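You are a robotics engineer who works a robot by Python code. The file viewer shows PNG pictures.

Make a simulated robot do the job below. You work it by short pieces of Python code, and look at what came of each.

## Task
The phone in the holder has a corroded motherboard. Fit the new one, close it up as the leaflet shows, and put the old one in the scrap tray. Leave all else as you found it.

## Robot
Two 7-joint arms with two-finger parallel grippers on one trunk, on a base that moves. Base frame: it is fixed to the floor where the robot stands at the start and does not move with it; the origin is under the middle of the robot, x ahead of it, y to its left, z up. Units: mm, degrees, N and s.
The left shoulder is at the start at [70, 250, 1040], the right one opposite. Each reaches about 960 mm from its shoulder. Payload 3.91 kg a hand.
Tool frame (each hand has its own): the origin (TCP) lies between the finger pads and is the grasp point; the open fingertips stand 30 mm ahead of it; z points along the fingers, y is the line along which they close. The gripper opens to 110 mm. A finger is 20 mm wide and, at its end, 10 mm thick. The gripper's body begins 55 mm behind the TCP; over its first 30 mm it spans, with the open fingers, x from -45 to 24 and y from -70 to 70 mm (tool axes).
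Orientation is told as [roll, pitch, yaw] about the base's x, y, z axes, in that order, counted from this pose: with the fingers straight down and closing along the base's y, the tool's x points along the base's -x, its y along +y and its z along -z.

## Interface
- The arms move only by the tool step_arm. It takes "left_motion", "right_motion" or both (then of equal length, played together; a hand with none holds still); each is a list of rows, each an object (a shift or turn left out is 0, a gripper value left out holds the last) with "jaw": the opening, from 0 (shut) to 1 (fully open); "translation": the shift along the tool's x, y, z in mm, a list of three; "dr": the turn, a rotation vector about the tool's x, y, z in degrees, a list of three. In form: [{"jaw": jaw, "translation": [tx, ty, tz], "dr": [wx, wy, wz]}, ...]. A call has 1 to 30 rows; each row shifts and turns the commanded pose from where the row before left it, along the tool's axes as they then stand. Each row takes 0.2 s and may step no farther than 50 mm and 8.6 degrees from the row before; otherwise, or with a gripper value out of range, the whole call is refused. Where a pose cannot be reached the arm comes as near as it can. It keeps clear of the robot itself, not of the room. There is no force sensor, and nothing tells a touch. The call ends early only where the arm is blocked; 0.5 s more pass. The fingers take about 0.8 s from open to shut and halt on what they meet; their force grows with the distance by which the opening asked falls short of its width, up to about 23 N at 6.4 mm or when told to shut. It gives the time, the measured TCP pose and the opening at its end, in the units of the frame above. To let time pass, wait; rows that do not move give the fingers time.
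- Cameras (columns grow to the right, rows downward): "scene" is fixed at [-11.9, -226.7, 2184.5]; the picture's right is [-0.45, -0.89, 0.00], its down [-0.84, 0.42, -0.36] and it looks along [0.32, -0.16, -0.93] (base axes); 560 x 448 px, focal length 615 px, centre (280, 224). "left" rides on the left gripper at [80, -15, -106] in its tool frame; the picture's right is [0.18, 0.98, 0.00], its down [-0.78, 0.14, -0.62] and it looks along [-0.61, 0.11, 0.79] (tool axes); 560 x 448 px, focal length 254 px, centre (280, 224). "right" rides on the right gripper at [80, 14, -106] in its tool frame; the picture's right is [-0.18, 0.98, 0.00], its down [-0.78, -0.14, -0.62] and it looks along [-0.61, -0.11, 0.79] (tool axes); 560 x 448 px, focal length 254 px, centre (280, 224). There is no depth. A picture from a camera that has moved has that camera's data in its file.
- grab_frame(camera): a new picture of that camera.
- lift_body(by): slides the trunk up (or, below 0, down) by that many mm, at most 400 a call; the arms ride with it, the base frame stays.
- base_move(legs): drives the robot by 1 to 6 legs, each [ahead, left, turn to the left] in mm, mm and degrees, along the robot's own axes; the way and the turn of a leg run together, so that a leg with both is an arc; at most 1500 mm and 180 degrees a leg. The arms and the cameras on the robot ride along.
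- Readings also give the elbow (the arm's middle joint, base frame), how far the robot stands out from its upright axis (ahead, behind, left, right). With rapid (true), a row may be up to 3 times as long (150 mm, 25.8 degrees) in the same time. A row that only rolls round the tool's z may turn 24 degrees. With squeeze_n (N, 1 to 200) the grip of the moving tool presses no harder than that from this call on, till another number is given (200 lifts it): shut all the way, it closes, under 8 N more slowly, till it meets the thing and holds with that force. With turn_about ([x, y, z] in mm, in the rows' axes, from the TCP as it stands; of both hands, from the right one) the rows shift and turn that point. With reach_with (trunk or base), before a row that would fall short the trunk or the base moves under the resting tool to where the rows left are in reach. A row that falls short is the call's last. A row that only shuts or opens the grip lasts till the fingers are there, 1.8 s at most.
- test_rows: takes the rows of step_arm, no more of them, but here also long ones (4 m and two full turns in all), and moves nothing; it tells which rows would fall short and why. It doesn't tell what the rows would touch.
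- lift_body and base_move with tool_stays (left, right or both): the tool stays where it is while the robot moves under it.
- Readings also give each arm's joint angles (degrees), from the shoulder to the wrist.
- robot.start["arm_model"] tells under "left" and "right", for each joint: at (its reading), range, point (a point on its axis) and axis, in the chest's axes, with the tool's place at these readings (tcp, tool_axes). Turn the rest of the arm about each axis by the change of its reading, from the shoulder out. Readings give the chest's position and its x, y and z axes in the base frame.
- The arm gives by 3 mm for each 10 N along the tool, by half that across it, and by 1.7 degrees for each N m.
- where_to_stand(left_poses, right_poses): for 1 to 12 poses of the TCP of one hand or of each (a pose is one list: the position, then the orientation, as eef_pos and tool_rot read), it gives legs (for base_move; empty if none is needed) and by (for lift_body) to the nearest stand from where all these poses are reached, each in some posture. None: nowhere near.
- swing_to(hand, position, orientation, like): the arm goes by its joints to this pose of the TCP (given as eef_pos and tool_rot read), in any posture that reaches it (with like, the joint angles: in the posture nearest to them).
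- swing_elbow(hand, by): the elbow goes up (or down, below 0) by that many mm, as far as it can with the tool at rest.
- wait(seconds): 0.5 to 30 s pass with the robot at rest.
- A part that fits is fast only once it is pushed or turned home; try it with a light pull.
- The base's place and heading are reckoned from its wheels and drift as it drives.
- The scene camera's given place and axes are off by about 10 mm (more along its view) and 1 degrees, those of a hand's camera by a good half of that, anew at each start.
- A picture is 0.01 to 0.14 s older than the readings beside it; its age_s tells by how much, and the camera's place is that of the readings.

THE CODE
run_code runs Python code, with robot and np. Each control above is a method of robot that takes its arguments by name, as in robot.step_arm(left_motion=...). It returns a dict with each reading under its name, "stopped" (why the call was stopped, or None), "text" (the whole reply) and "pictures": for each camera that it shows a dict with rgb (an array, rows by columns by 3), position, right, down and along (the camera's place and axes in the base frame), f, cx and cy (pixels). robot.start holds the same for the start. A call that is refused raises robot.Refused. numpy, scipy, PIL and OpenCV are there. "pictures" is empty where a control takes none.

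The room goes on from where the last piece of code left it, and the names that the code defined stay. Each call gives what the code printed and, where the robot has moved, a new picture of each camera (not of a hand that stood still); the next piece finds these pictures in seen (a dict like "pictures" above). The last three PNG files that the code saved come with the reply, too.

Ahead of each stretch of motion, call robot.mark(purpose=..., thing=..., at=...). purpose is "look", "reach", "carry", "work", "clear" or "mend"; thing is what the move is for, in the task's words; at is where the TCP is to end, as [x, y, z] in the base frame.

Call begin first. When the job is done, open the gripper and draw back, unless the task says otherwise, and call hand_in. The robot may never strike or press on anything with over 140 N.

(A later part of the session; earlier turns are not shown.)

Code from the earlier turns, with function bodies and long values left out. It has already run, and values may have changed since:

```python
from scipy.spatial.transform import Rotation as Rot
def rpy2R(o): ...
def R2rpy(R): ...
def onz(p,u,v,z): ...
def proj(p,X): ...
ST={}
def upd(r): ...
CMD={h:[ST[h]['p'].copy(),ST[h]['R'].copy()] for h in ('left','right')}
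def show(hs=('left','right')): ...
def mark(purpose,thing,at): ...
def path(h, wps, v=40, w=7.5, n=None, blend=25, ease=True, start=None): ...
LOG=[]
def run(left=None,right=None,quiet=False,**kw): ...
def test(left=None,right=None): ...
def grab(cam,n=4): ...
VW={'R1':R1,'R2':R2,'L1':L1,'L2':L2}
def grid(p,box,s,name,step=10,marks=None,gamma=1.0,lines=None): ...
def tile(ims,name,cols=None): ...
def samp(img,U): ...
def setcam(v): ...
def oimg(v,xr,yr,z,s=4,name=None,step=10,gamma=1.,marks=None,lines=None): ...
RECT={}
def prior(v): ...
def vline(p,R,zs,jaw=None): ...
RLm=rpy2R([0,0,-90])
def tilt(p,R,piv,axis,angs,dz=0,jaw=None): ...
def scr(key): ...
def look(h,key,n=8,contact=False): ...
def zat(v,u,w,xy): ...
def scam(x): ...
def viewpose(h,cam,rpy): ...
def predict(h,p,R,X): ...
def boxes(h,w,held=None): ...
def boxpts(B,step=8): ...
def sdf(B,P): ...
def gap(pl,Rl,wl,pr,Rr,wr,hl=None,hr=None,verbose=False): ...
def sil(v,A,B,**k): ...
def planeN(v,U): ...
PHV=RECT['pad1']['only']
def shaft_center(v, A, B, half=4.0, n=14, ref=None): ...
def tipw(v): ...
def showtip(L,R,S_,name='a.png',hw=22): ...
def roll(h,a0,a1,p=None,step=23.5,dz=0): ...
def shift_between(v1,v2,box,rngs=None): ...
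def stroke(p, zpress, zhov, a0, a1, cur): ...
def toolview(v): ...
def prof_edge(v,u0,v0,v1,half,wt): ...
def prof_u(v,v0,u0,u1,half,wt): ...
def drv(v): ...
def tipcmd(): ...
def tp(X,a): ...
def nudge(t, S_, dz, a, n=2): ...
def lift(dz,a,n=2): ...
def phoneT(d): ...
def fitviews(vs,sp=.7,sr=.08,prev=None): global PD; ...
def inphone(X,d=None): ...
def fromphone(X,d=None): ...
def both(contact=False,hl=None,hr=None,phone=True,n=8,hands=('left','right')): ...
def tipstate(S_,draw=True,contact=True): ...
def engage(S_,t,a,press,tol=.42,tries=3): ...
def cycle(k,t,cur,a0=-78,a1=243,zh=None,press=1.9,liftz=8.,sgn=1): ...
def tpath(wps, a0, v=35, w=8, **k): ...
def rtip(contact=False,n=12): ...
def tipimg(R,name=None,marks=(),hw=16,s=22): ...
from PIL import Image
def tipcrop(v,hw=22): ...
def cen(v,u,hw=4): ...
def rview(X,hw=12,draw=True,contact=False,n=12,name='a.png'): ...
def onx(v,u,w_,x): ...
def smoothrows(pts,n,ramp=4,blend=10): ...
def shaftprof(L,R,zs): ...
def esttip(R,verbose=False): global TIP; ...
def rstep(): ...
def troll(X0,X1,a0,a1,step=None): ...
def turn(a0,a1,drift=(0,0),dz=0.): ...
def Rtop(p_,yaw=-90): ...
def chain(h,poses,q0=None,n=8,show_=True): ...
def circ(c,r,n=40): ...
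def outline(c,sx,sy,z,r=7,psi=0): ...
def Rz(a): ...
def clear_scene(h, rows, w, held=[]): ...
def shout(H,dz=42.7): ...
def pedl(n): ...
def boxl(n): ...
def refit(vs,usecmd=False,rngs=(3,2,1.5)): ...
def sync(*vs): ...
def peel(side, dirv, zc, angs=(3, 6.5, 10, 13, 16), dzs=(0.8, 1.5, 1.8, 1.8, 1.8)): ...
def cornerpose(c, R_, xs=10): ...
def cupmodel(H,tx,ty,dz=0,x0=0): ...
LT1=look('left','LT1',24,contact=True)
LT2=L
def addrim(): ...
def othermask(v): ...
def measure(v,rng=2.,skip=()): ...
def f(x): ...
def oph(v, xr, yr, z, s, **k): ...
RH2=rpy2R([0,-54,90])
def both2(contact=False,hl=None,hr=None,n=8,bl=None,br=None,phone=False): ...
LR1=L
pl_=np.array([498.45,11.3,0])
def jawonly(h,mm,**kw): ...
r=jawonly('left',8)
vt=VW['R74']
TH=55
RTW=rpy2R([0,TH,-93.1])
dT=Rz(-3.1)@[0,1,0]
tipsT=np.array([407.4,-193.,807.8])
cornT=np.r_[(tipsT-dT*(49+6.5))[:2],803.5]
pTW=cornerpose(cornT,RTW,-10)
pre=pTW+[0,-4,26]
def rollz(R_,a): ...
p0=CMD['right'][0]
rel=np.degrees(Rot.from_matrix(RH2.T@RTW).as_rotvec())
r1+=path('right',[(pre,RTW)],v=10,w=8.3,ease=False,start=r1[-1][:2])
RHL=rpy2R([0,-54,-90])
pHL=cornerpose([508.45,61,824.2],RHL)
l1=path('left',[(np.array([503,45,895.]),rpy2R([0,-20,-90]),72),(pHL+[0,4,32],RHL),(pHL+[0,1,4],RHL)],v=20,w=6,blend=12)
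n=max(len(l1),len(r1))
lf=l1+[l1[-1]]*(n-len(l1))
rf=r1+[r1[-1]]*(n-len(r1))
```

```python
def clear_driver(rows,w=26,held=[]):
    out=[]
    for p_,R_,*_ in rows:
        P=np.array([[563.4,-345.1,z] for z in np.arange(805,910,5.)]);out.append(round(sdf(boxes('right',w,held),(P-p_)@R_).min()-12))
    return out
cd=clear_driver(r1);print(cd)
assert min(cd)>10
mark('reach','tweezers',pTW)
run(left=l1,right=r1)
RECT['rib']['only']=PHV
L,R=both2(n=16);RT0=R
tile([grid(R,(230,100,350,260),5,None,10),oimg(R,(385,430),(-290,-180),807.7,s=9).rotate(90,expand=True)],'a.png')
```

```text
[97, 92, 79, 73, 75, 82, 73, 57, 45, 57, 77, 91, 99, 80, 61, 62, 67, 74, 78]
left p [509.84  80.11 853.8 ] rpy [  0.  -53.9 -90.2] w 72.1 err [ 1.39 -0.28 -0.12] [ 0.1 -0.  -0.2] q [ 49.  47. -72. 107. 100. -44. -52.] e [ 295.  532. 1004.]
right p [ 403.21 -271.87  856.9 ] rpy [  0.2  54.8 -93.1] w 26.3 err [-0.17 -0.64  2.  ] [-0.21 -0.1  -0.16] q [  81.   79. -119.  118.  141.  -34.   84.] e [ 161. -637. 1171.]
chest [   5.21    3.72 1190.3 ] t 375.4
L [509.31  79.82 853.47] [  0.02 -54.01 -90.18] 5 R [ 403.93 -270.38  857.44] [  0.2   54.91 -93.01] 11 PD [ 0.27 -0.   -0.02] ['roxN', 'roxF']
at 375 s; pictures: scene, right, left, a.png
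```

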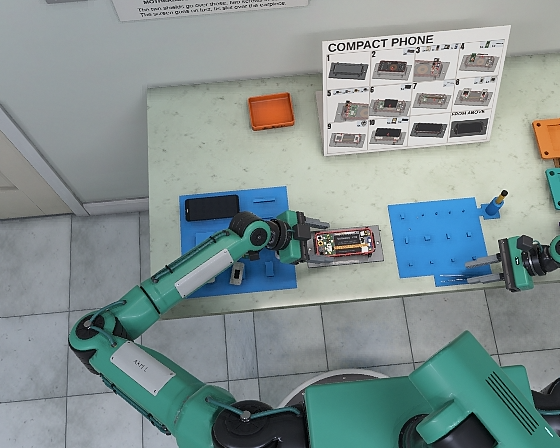

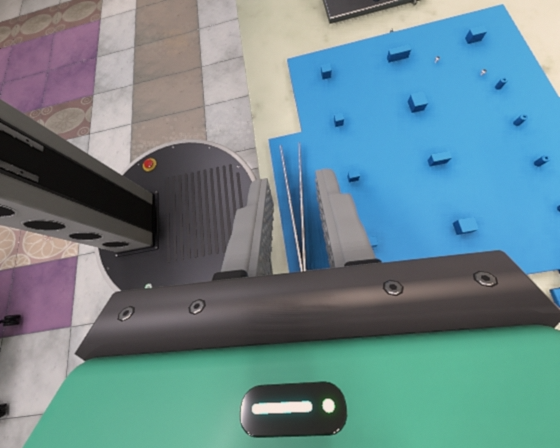

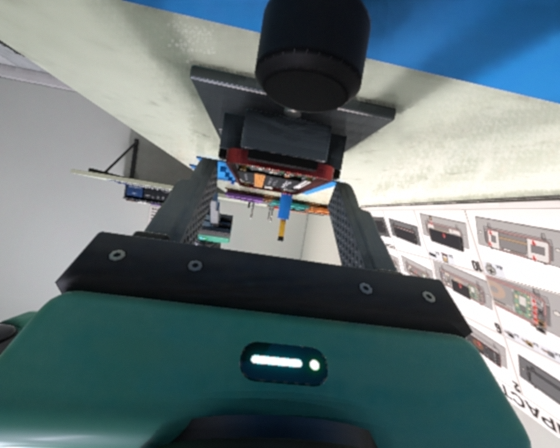

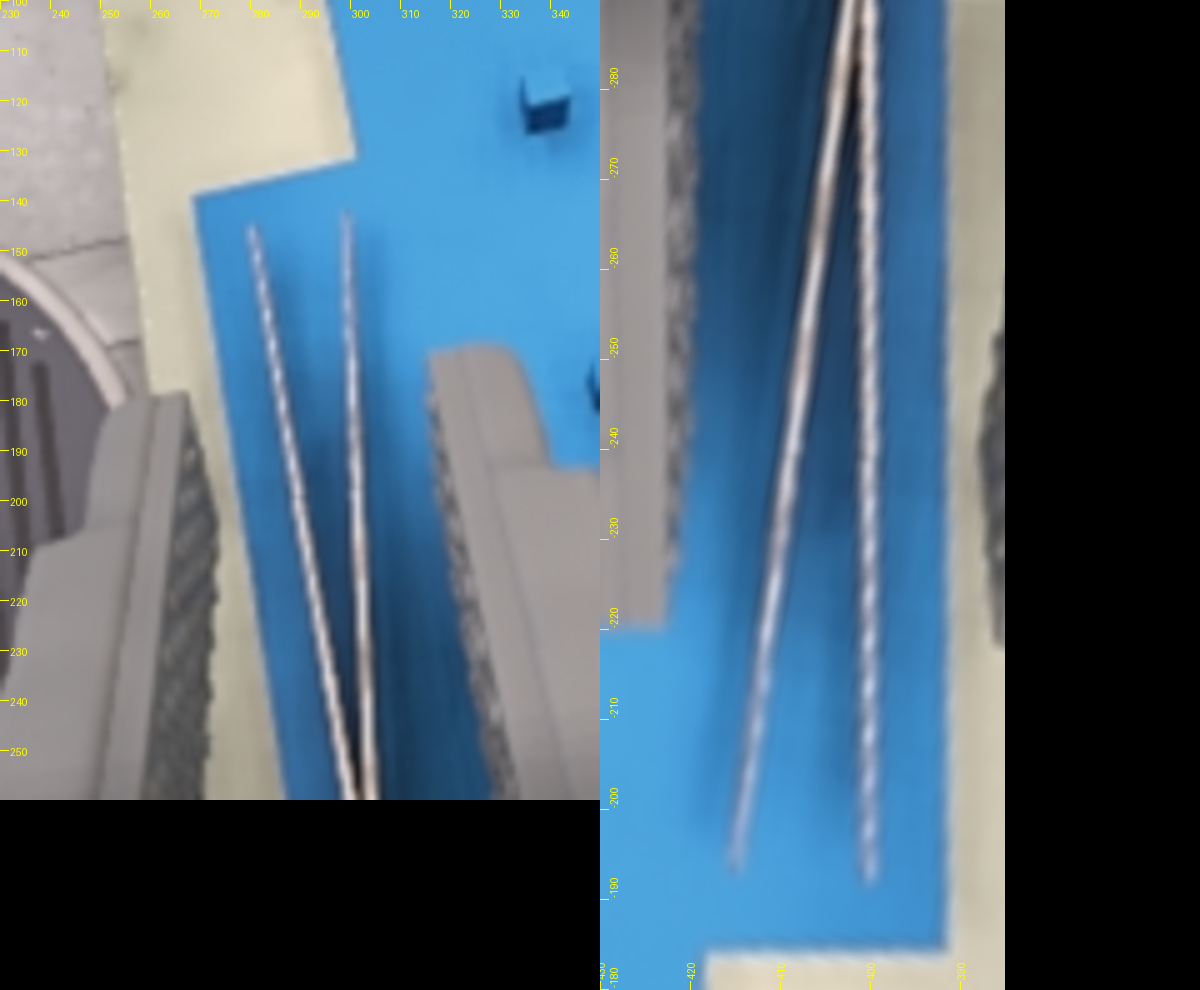

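```python
sync(L,R)
RTW=rpy2R([0,TH,-93.7]);dT=Rz(-3.7)@[0,1,0];tipsT=np.array([407.55,-192.4,807.8])
cornT=np.r_[(tipsT-dT*53.5)[:2],803.6];pTW=cornerpose(cornT,RTW,-10);print(pTW)
rr=path('right',[(pTW+[0,0,10],RTW,20),(pTW,RTW)],v=10,blend=3)
pHL=cornerpose([508.6,61,824.2],RHL)
ll=[(pHL+[0,0,2],RHL,None),(pHL,RHL,None)]
run(left=ll,right=rr)
L,R=both2(n=8);RT1=R
print(pTW)
tile([grid(R,(240,100,360,260),6,None,10)],'a.png')
```

```text
[ 402.88 -264.59  829.  ]
left p [508.72  79.68 850.3 ] rpy [  0.  -53.9 -90.2] w 72.1 err [0.12 0.29 0.38] [ 0.1 -0.  -0.2] q [ 49.  47. -72. 107. 100. -43. -52.] e [ 294.  531. 1010.]
right p [ 401.   -265.87  827.7 ] rpy [ -0.1  54.9 -94. ] w 20.4 err [-1.88 -1.28 -1.3 ] [-0.1   0.06 -0.22] q [  77.   77. -118.  116.  144.  -31.   80.] e [ 177. -630. 1156.]
chest [   5.3     3.76 1190.3 ] t 376.5
L [508.47  78.98 850.21] [  0.03 -53.96 -90.19] 5 R [ 402.16 -264.24  828.85] [ -0.1   54.93 -93.83] 8 PD [ 0.28 -0.   -0.09] ['roxN', 'roxF']
[ 402.88 -264.59  829.  ]
at 377 s; pictures: scene, right, left, a.png
```

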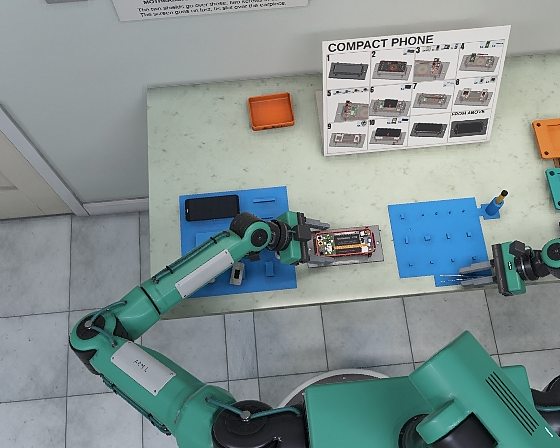

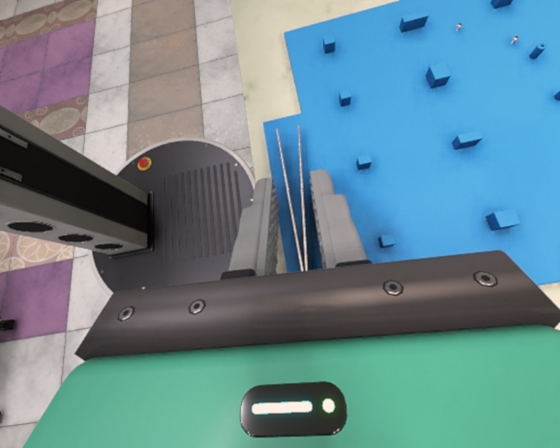

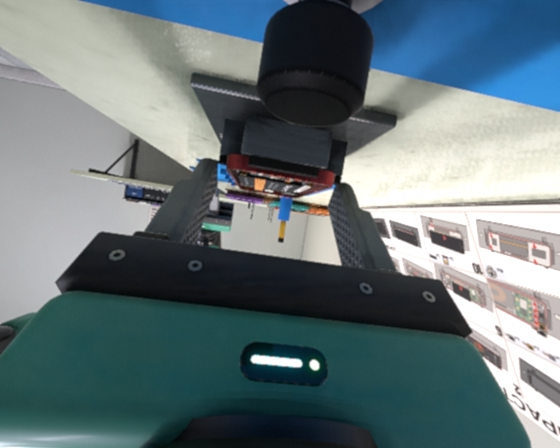

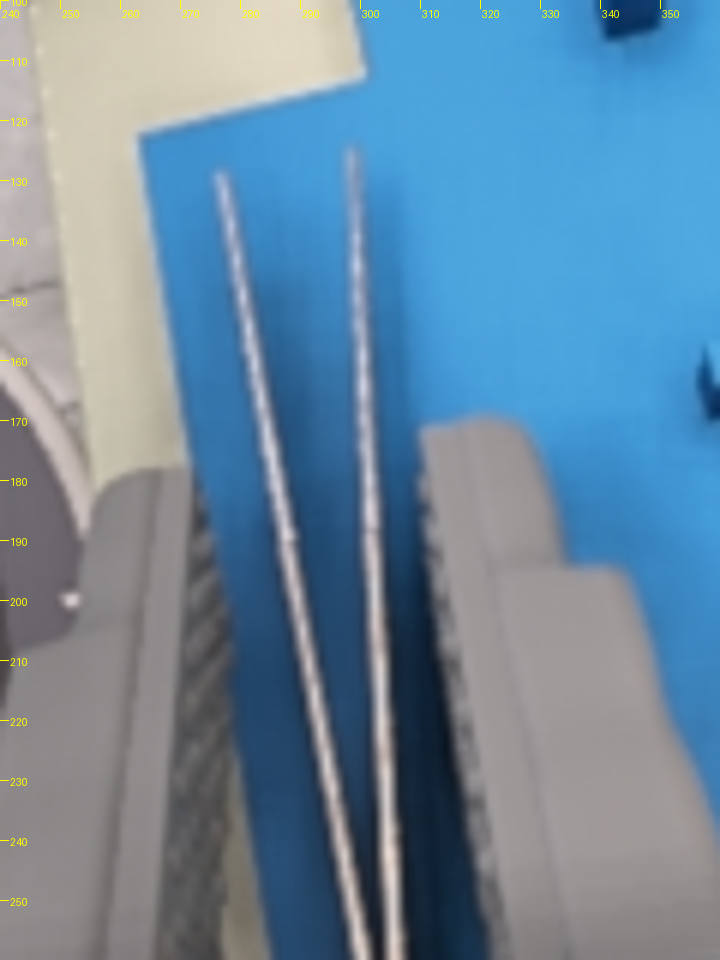

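```python
sync(L,R)
run(right=[(pTW,RTW,None)],left=[(pHL,RHL,0)],quiet=True);print('left w',ST['left']['w'])
ims=[]
for j in (6.,0):
    jawonly('right',j)
    v=look('right','tw%d'%j,12);v['H']=R['H'];ims.append(grid(v,(250,110,330,200),8,None,10))
    print([robot.grab_frame(camera='right').get('right_width') for i in range(2)])
tile(ims,'a.png')
```

```text
left w 58.2
right jaw 6.0 w 5.6 dt 1.1
[None, None]
right jaw 0 w 0.8 dt 0.7
[None, None]
at 379 s; pictures: scene, right, left, a.png
```

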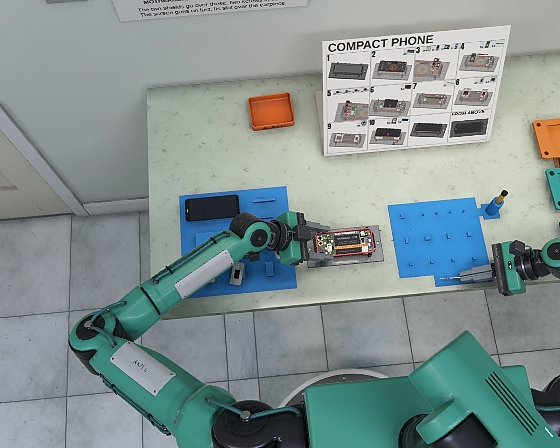

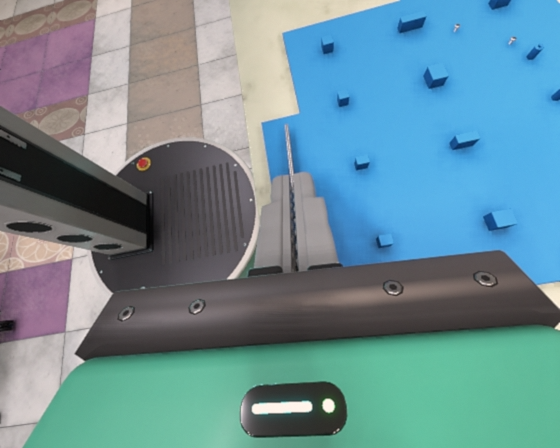

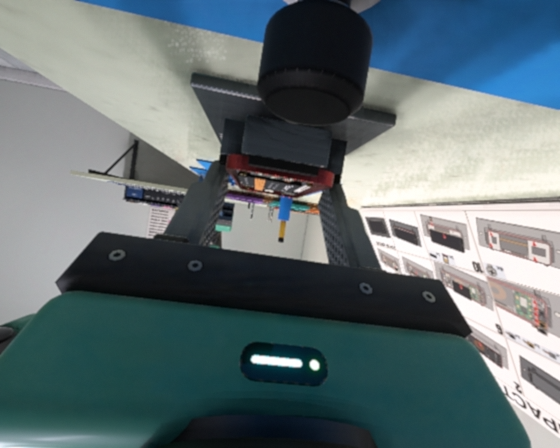

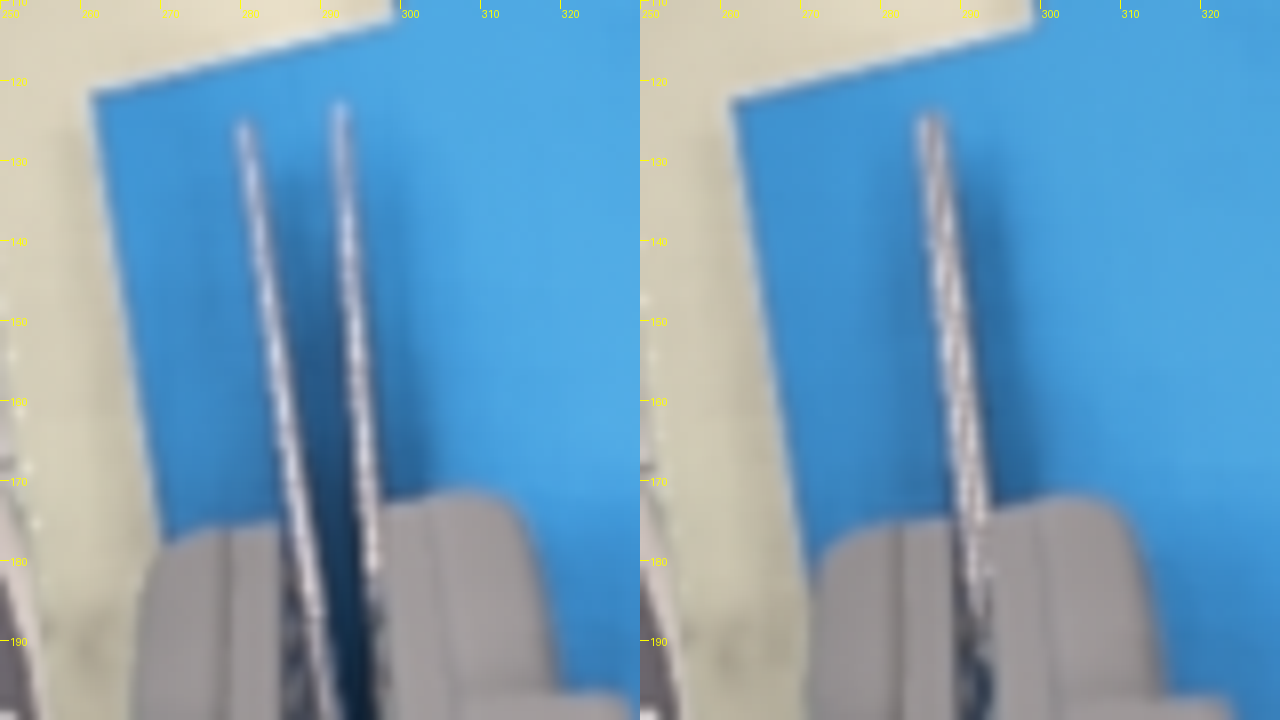

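```python
mark('carry','tweezers',pTW+[0,0,4])
run(right=[(pTW+[0,0,2],RTW,None),(pTW+[0,0,4.5],RTW,None)],quiet=True)
v0=look('right','twA',12)
jawonly('right',8.5)
v1=look('right','twB',12)
r=upd(robot.wait(seconds=1.5))
v2=look('right','twC',12)
tile([grid(v,(260,110,325,200),8,None,10) for v in (v0,v1,v2)],'a.png')
```

```text
right jaw 8.5 w 8.0 dt 0.7
at 382 s; pictures: scene, right, a.png
```

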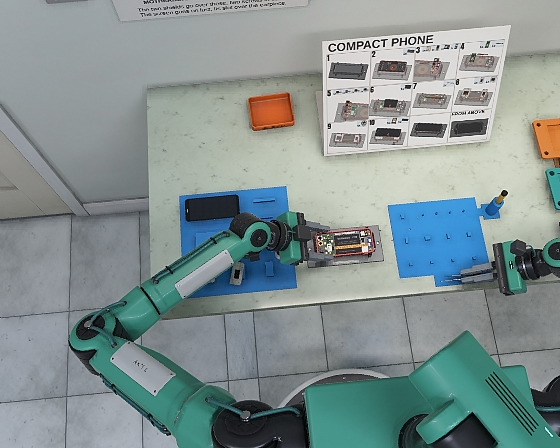

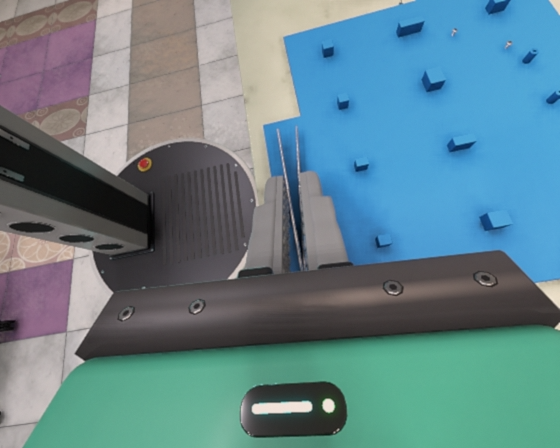

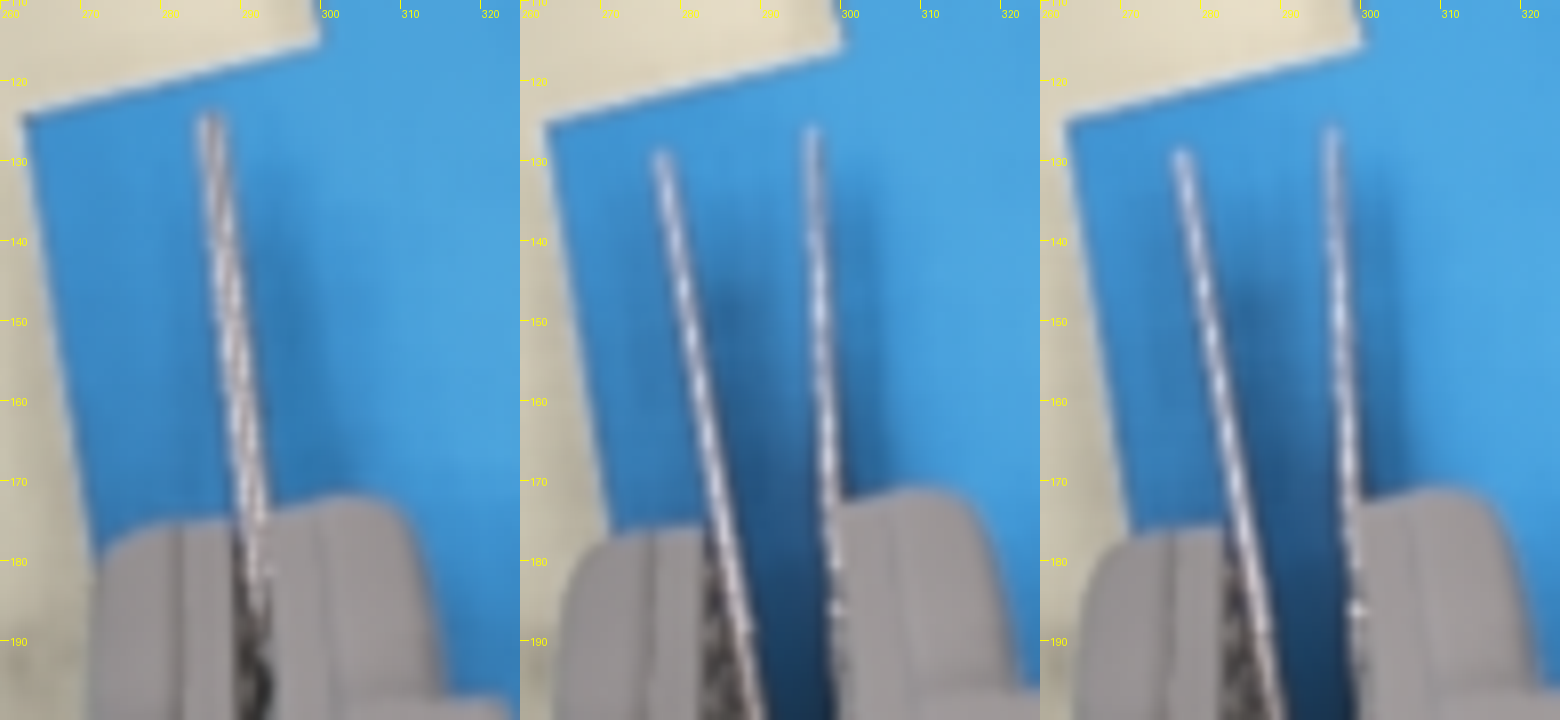

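```python
run(right=[(pTW+[0,0,z],RTW,None) for z in (5.5,7,8.5)],quiet=True)
v3=look('right','twD',12)
tile([grid(v,(260,110,325,270),6,None,10) for v in (v0,v2,v3)],'a.png')
```

```text
at 383 s; pictures: scene, right, a.png
```

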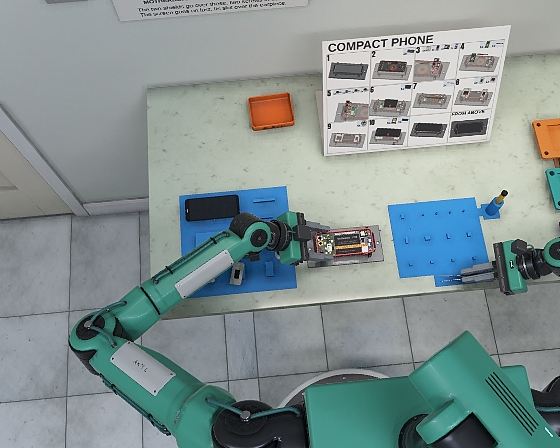

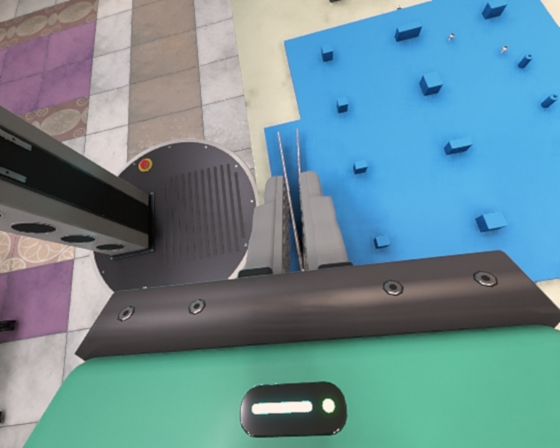

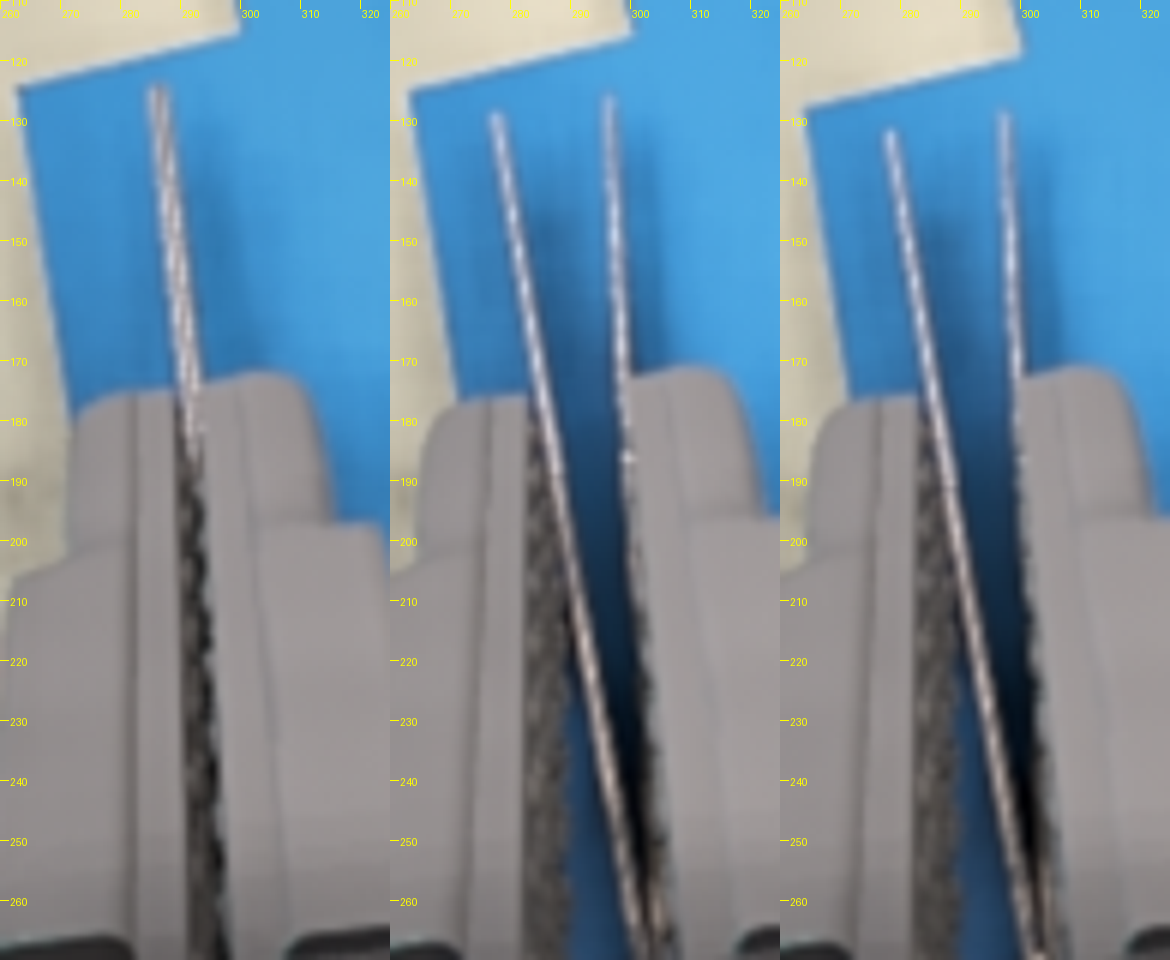

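```python
mark('mend','tweezers',pTW)
run(right=[(pTW+[0,0,8.5],RTW,13),(pTW+[0,0,5],RTW,None),(pTW+[0,0,1.5],RTW,None),(pTW,RTW,None)],quiet=True)
va=look('right','twE',12)
run(right=[(pTW,RTW,0),(pTW+[0,0,2],RTW,None),(pTW+[0,0,4.5],RTW,None)],quiet=True)
v0=look('right','twF',12);print(ST['right']['w'])
jawonly('right',6.2)
v1=look('right','twG',12)
r=upd(robot.wait(seconds=1.0))
v2=look('right','twH',12)
tile([grid(v,(260,110,325,200),6,None,10) for v in (va,v0,v1,v2)],'a.png')
```

```text
1.1
right jaw 6.2 w 6.5 dt 0.6
at 387 s; pictures: scene, right, a.png
```

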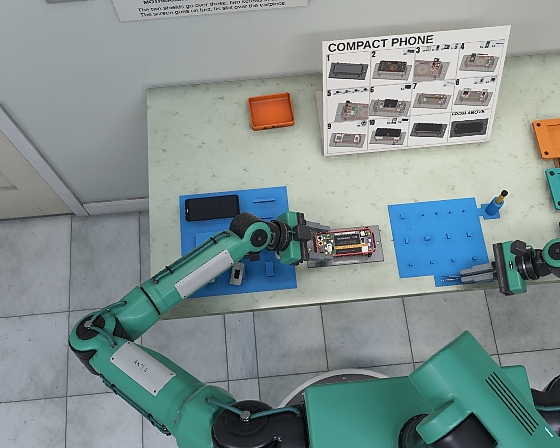

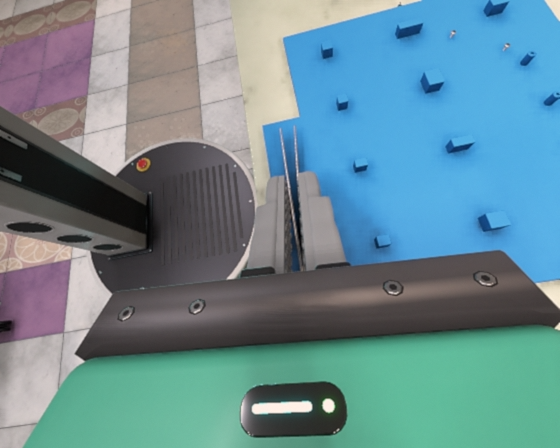

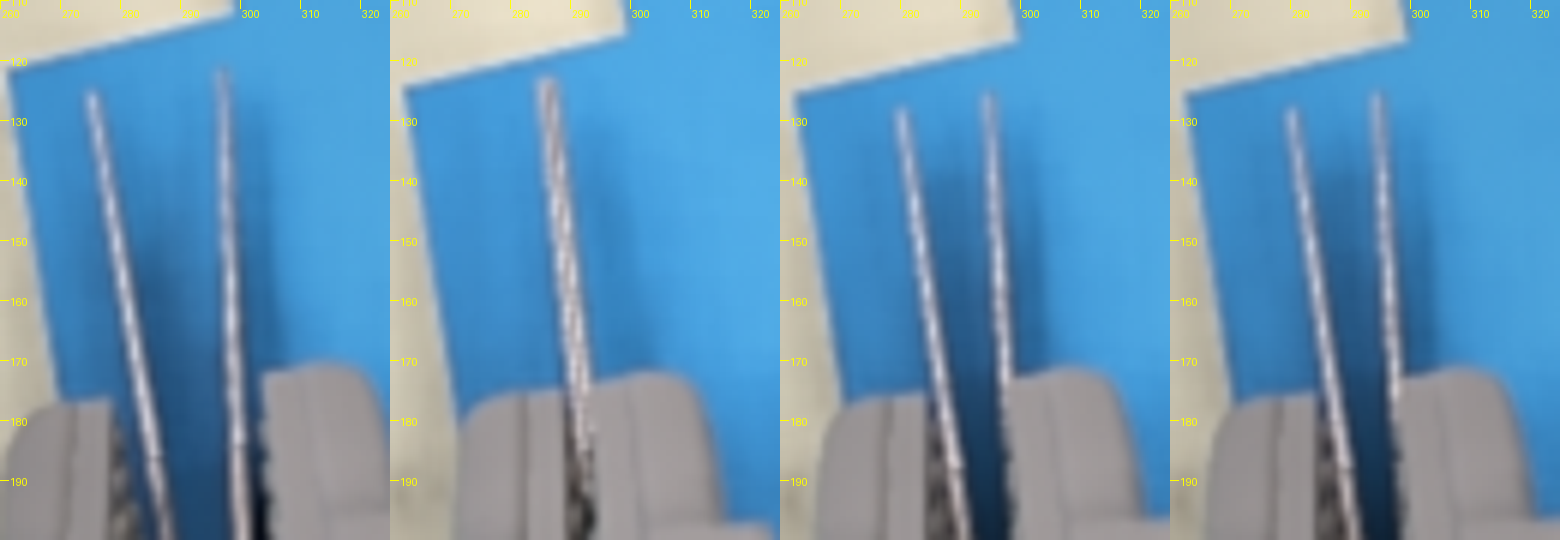

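```python
run(right=[(pTW+[0,0,z],RTW,None) for z in (5.5,6.7,8)],quiet=True)
v3=look('right','twI',12)
tile([grid(v,(260,110,325,270),6,None,10) for v in (v0,v2,v3)],'a.png')
```

```text
at 388 s; pictures: scene, right, a.png
```

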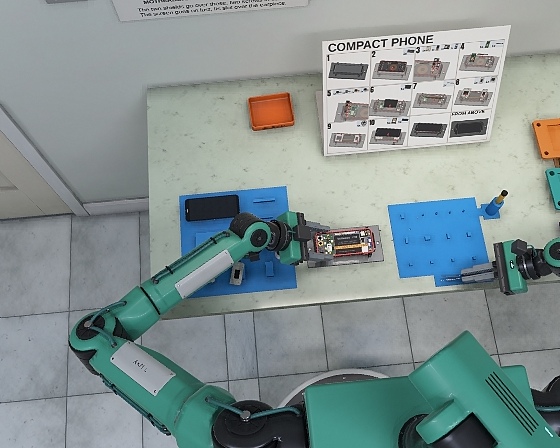

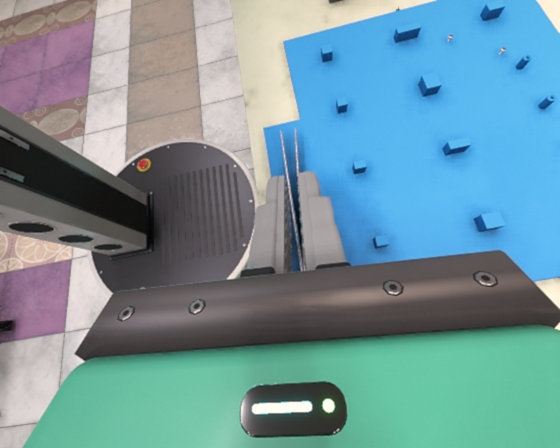

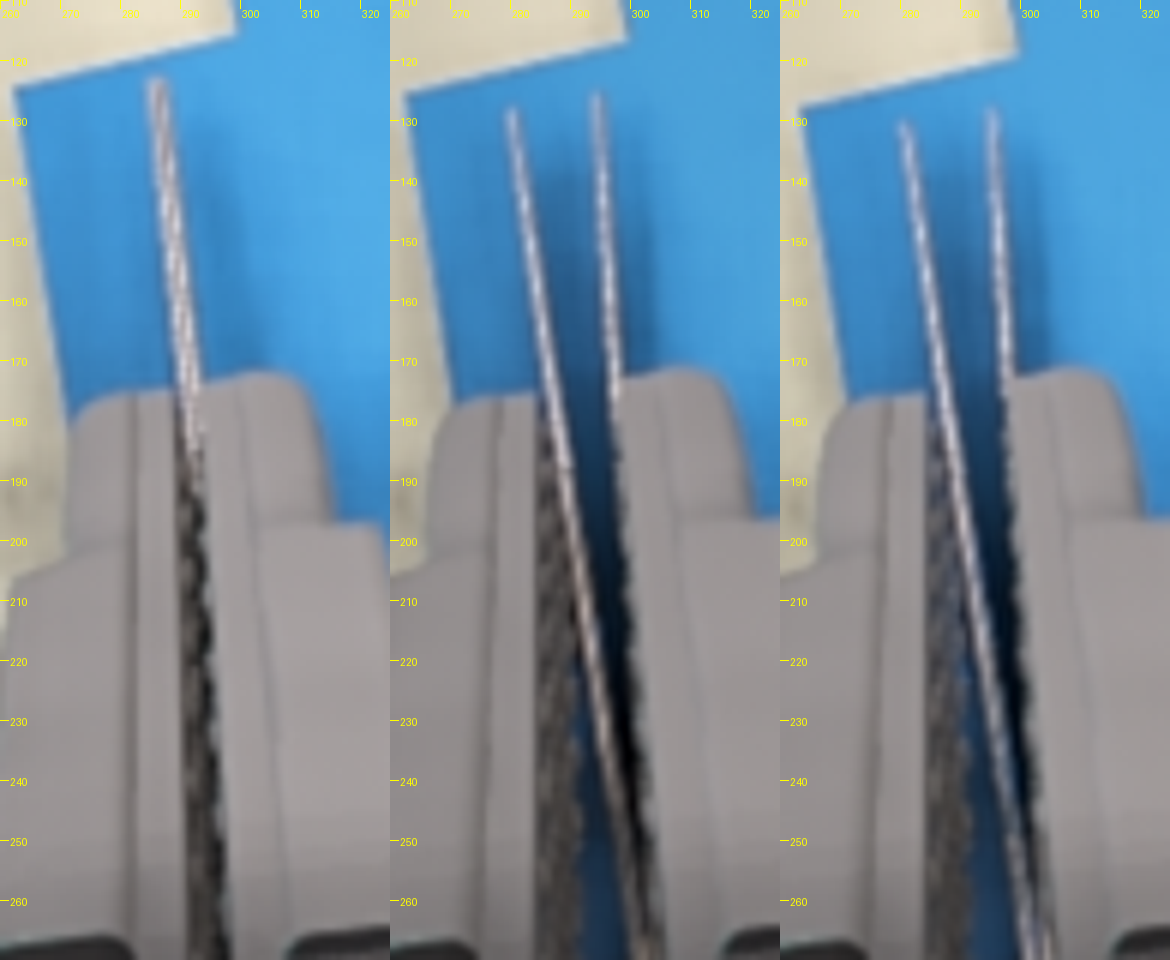

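```python
run(right=[(pTW+[0,0,8],RTW,13),(pTW+[0,0,4.5],RTW,None),(pTW+[0,0,1.3],RTW,None),(pTW,RTW,None)],quiet=True)
jawonly('right',6.3)
va=look('right','twJ',12)
run(right=[(pTW+[0,0,z],RTW,None) for z in (1,2.5,4,5)],quiet=True)
v1=look('right','twK',12)
tile([grid(v,(260,110,325,270),6,None,10) for v in (va,v1)],'a.png')
```

```text
right jaw 6.3 w 5.7 dt 0.9
at 392 s; pictures: scene, right, a.png
```

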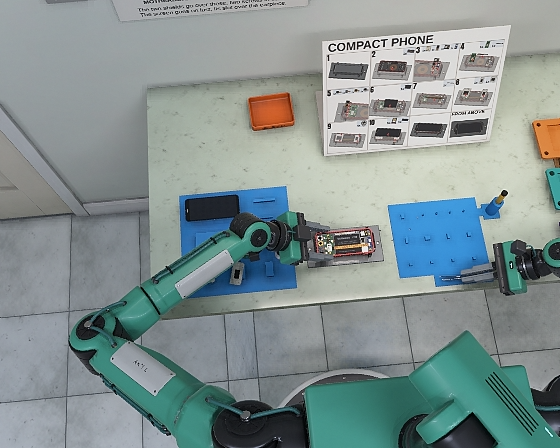

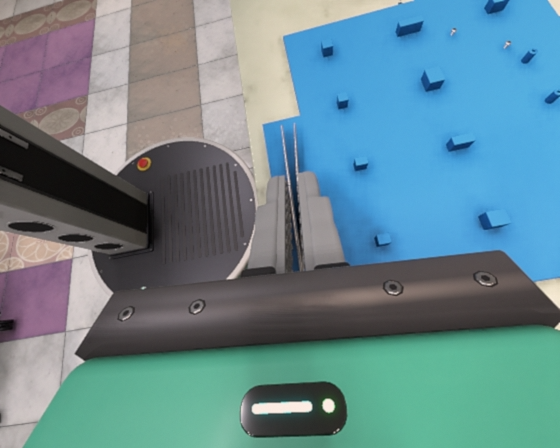

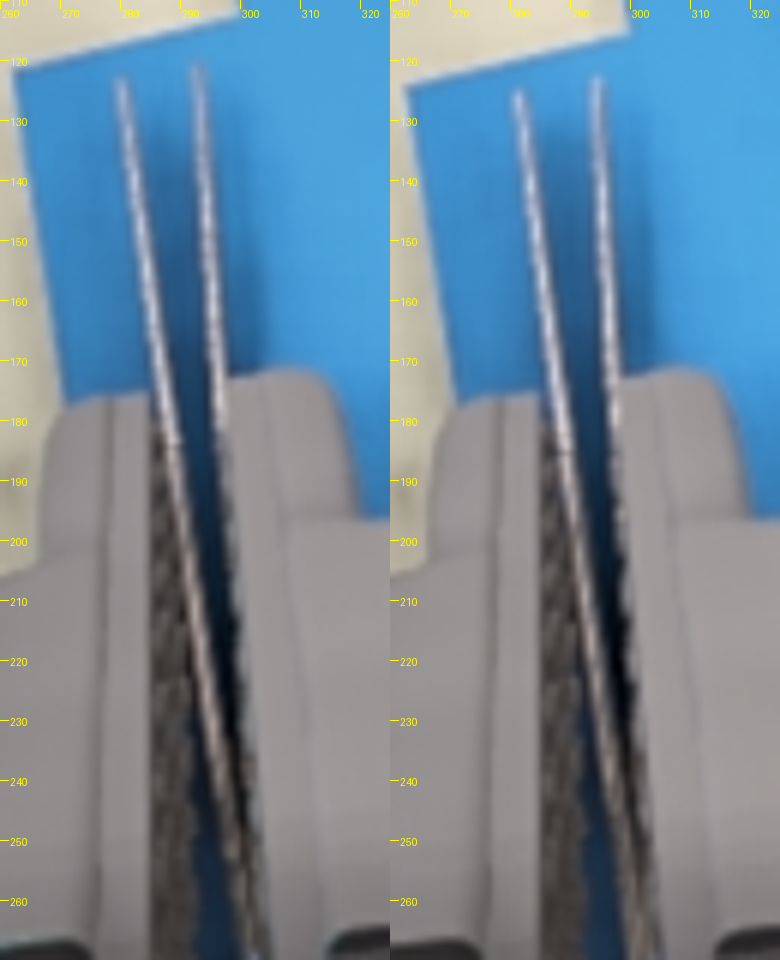

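```python
run(right=[(pTW+[0,0,5],RTW,13),(pTW+[0,0,3],RTW,None),(pTW+[0,0,1],RTW,None),(pTW,RTW,None)],quiet=True)
L,R=both2(n=12);RT2=R
def blades(v,rows,z,win):
    out=[]
    for vv in rows:
        us=np.arange(win[0],win[1],.1);g=samp(v['rgbf'],np.stack([us,us*0+vv],-1))[:,0]
        from scipy.signal import find_peaks
        pk,pr=find_peaks(g,prominence=15);pk=pk[np.argsort(-g[pk])[:2]];out.append(sorted(us[pk]))
    return out
for vv,us in zip((126,140,160,180,200,220,240,255),blades(RT2,(126,140,160,180,200,220,240,255),0,(272,308))):
    z=np.interp(vv,[122,184],[808.5,812.9]);P=[onz(RT2,u_,vv,z) for u_ in us]
    print(vv,np.round(us,1),[np.round(p_,2) for p_ in P])
jawonly('right',0)
v=look('right','twL',16);v['H']=RT2['H'];setcam(v)
grid(v,(270,110,310,150),20,'a.png',5)
```

```text
L [508.35  79.34 850.58] [  0.52 -53.94 -90.6 ] 4 R [ 402.72 -265.44  828.85] [ -0.03  55.   -93.77] 8 PD [-0.8   0.    0.03] ['roxF']
Traceback (most recent call last):
  File "code185", line 10, in <module>
    for vv,us in zip((126,140,160,180,200,220,240,255),blades(RT2,(126,140,160,180,200,220,240,255),0,(272,308))):
                                                       ~~~~~~^^^^^^^^^^^^^^^^^^^^^^^^^^^^^^^^^^^^^^^^^^^^^^^^^^^
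  File "code185", line 8, in blades
    pk,pr=find_peaks(g,prominence=15);pk=pk[np.argsort(-g[pk])[:2]];out.append(sorted(us[pk]))
          ~~~~~~~~~~^^^^^^^^^^^^^^^^^
ValueError: `x` must be a 1-D array
at 393 s; pictures: scene, right
```

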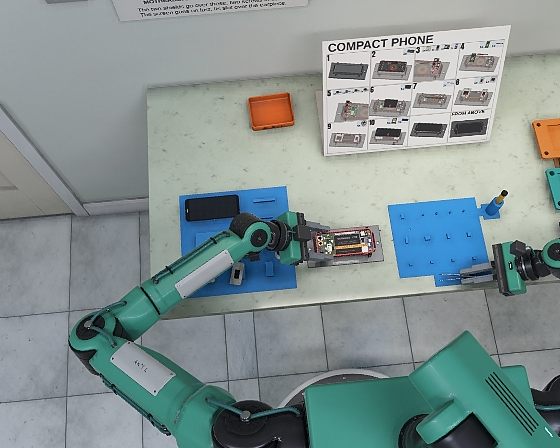

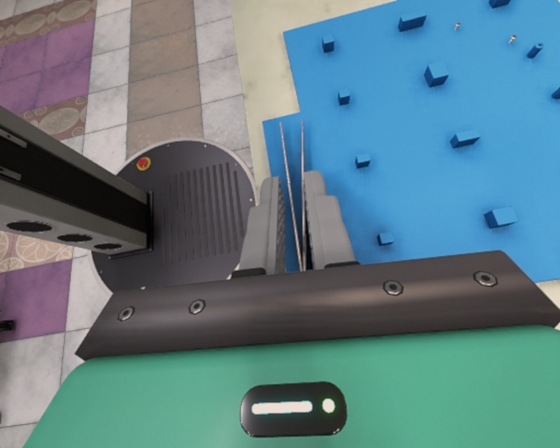

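```python
import inspect
show()
vl=grab('left',6);vr=grab('right',6);vs=grab('scene',4)
Image.fromarray(vl['rgb']).resize((1120,896),Image.BICUBIC).save('a.png')
Image.fromarray(vr['rgb']).resize((1120,896),Image.BICUBIC).save('b.png')
Image.fromarray(vs['rgb']).resize((1120,896),Image.BICUBIC).save('c.png')
```

```text
left p [508.54  80.15 850.7 ] rpy [  0.5 -53.9 -90.6] w 58.2 err [-0.06  0.75  0.78] [ 0.1  -0.29 -0.2 ] q [ 49.  47. -72. 107. 100. -43. -52.] e [ 289.  535. 1006.]
right p [ 402.64 -265.13  828.4 ] rpy [  0.   54.9 -93.8] w 12.8 err [-0.24 -0.54 -0.6 ] [-0.1   0.01 -0.1 ] q [  75.   77. -117.  116.  143.  -31.   80.] e [ 173. -633. 1156.]
chest [   5.14    3.91 1190.3 ] t 393.1
at 393 s; pictures: a.png, b.png, c.png
```

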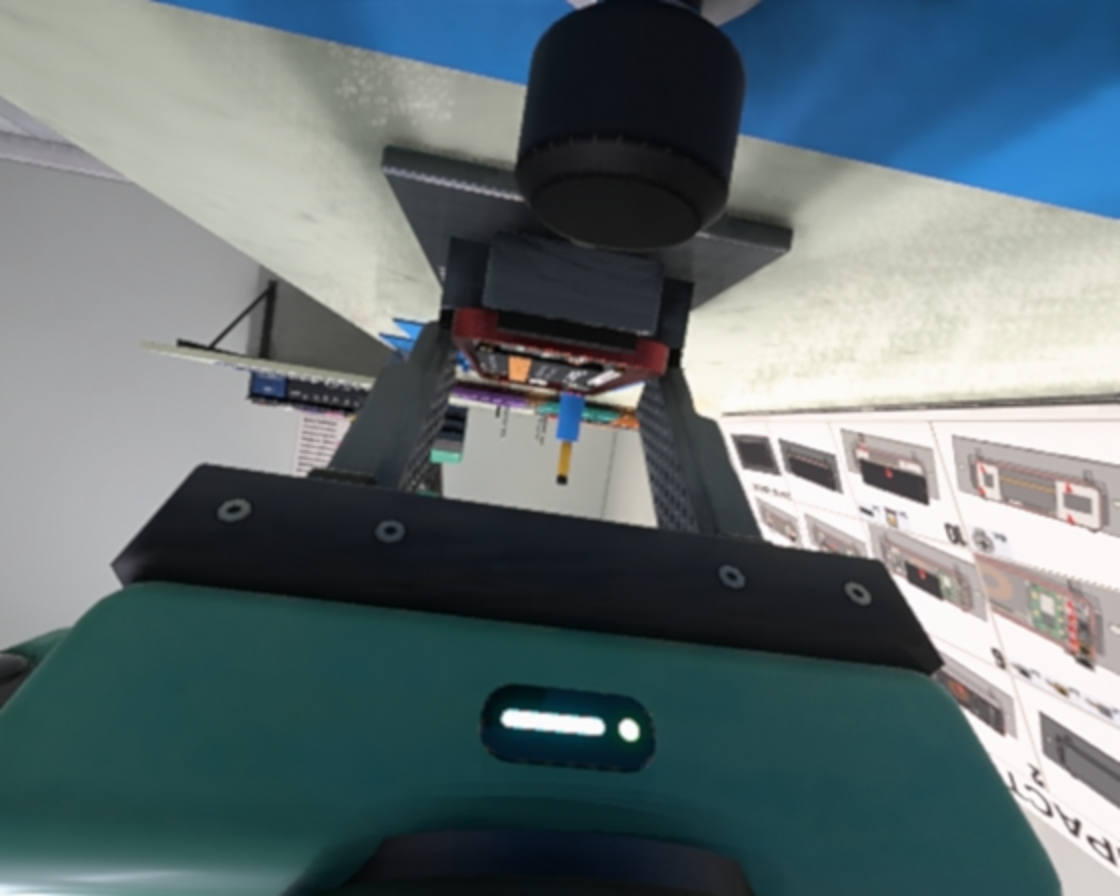

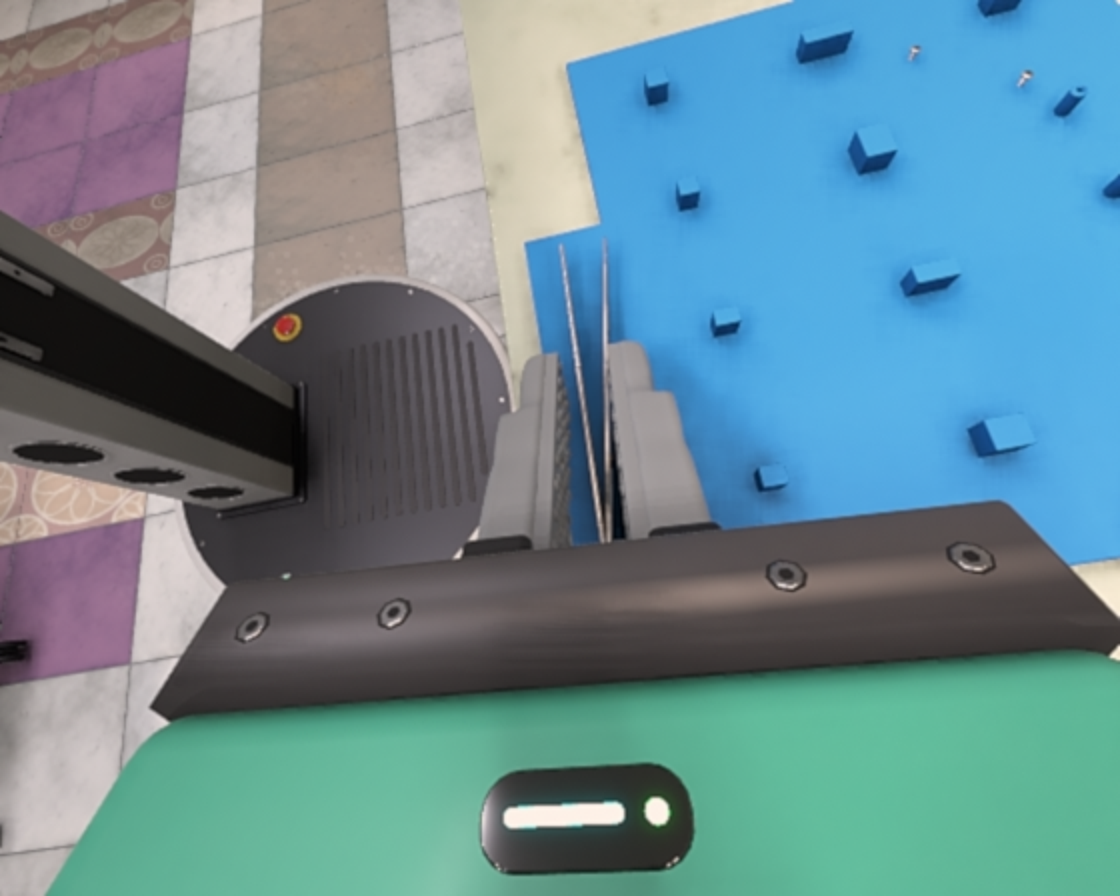

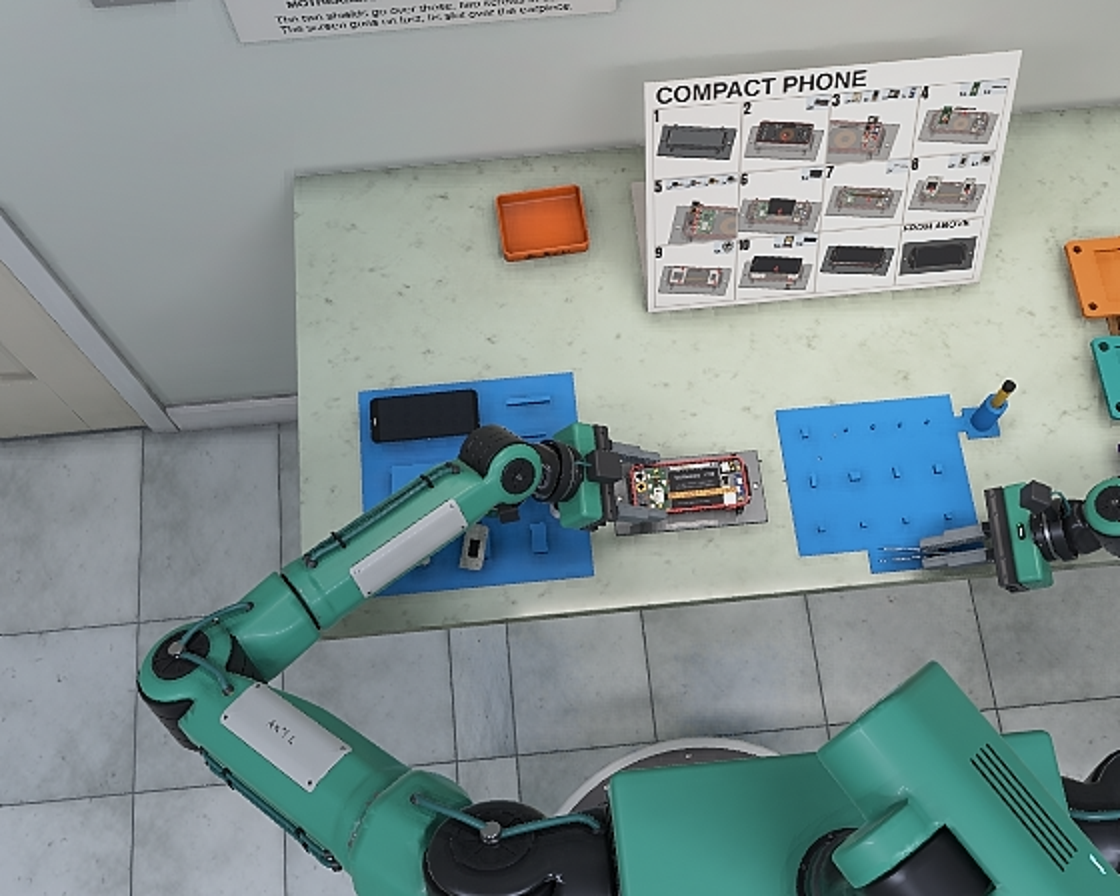

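```python
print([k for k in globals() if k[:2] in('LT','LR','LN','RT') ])
print(LT1['H'][0],R2rpy(LT1['H'][1]),LT1['position'])
print(LT2['H'][0],R2rpy(LT2['H'][1]),LT2['position'])
print(LR1['H'][0],R2rpy(LR1['H'][1]),LR1['position'])
oph(LT1,(474,542),(-52,90),830.3,9,name='a.png',gamma=.7,step=5)
oph(LT2,(474,542),(30,90),830.3,16,name='b.png',gamma=.7,step=5)
oph(LR1,(474,542),(30,90),830.3,16,name='c.png',gamma=.7,step=5)
```

```text
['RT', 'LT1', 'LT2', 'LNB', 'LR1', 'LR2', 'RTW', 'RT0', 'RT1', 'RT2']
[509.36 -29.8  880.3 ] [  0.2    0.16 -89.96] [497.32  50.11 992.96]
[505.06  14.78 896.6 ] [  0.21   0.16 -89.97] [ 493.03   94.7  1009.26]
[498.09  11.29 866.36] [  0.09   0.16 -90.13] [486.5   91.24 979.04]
at 393 s; pictures: a.png, b.png, c.png
```

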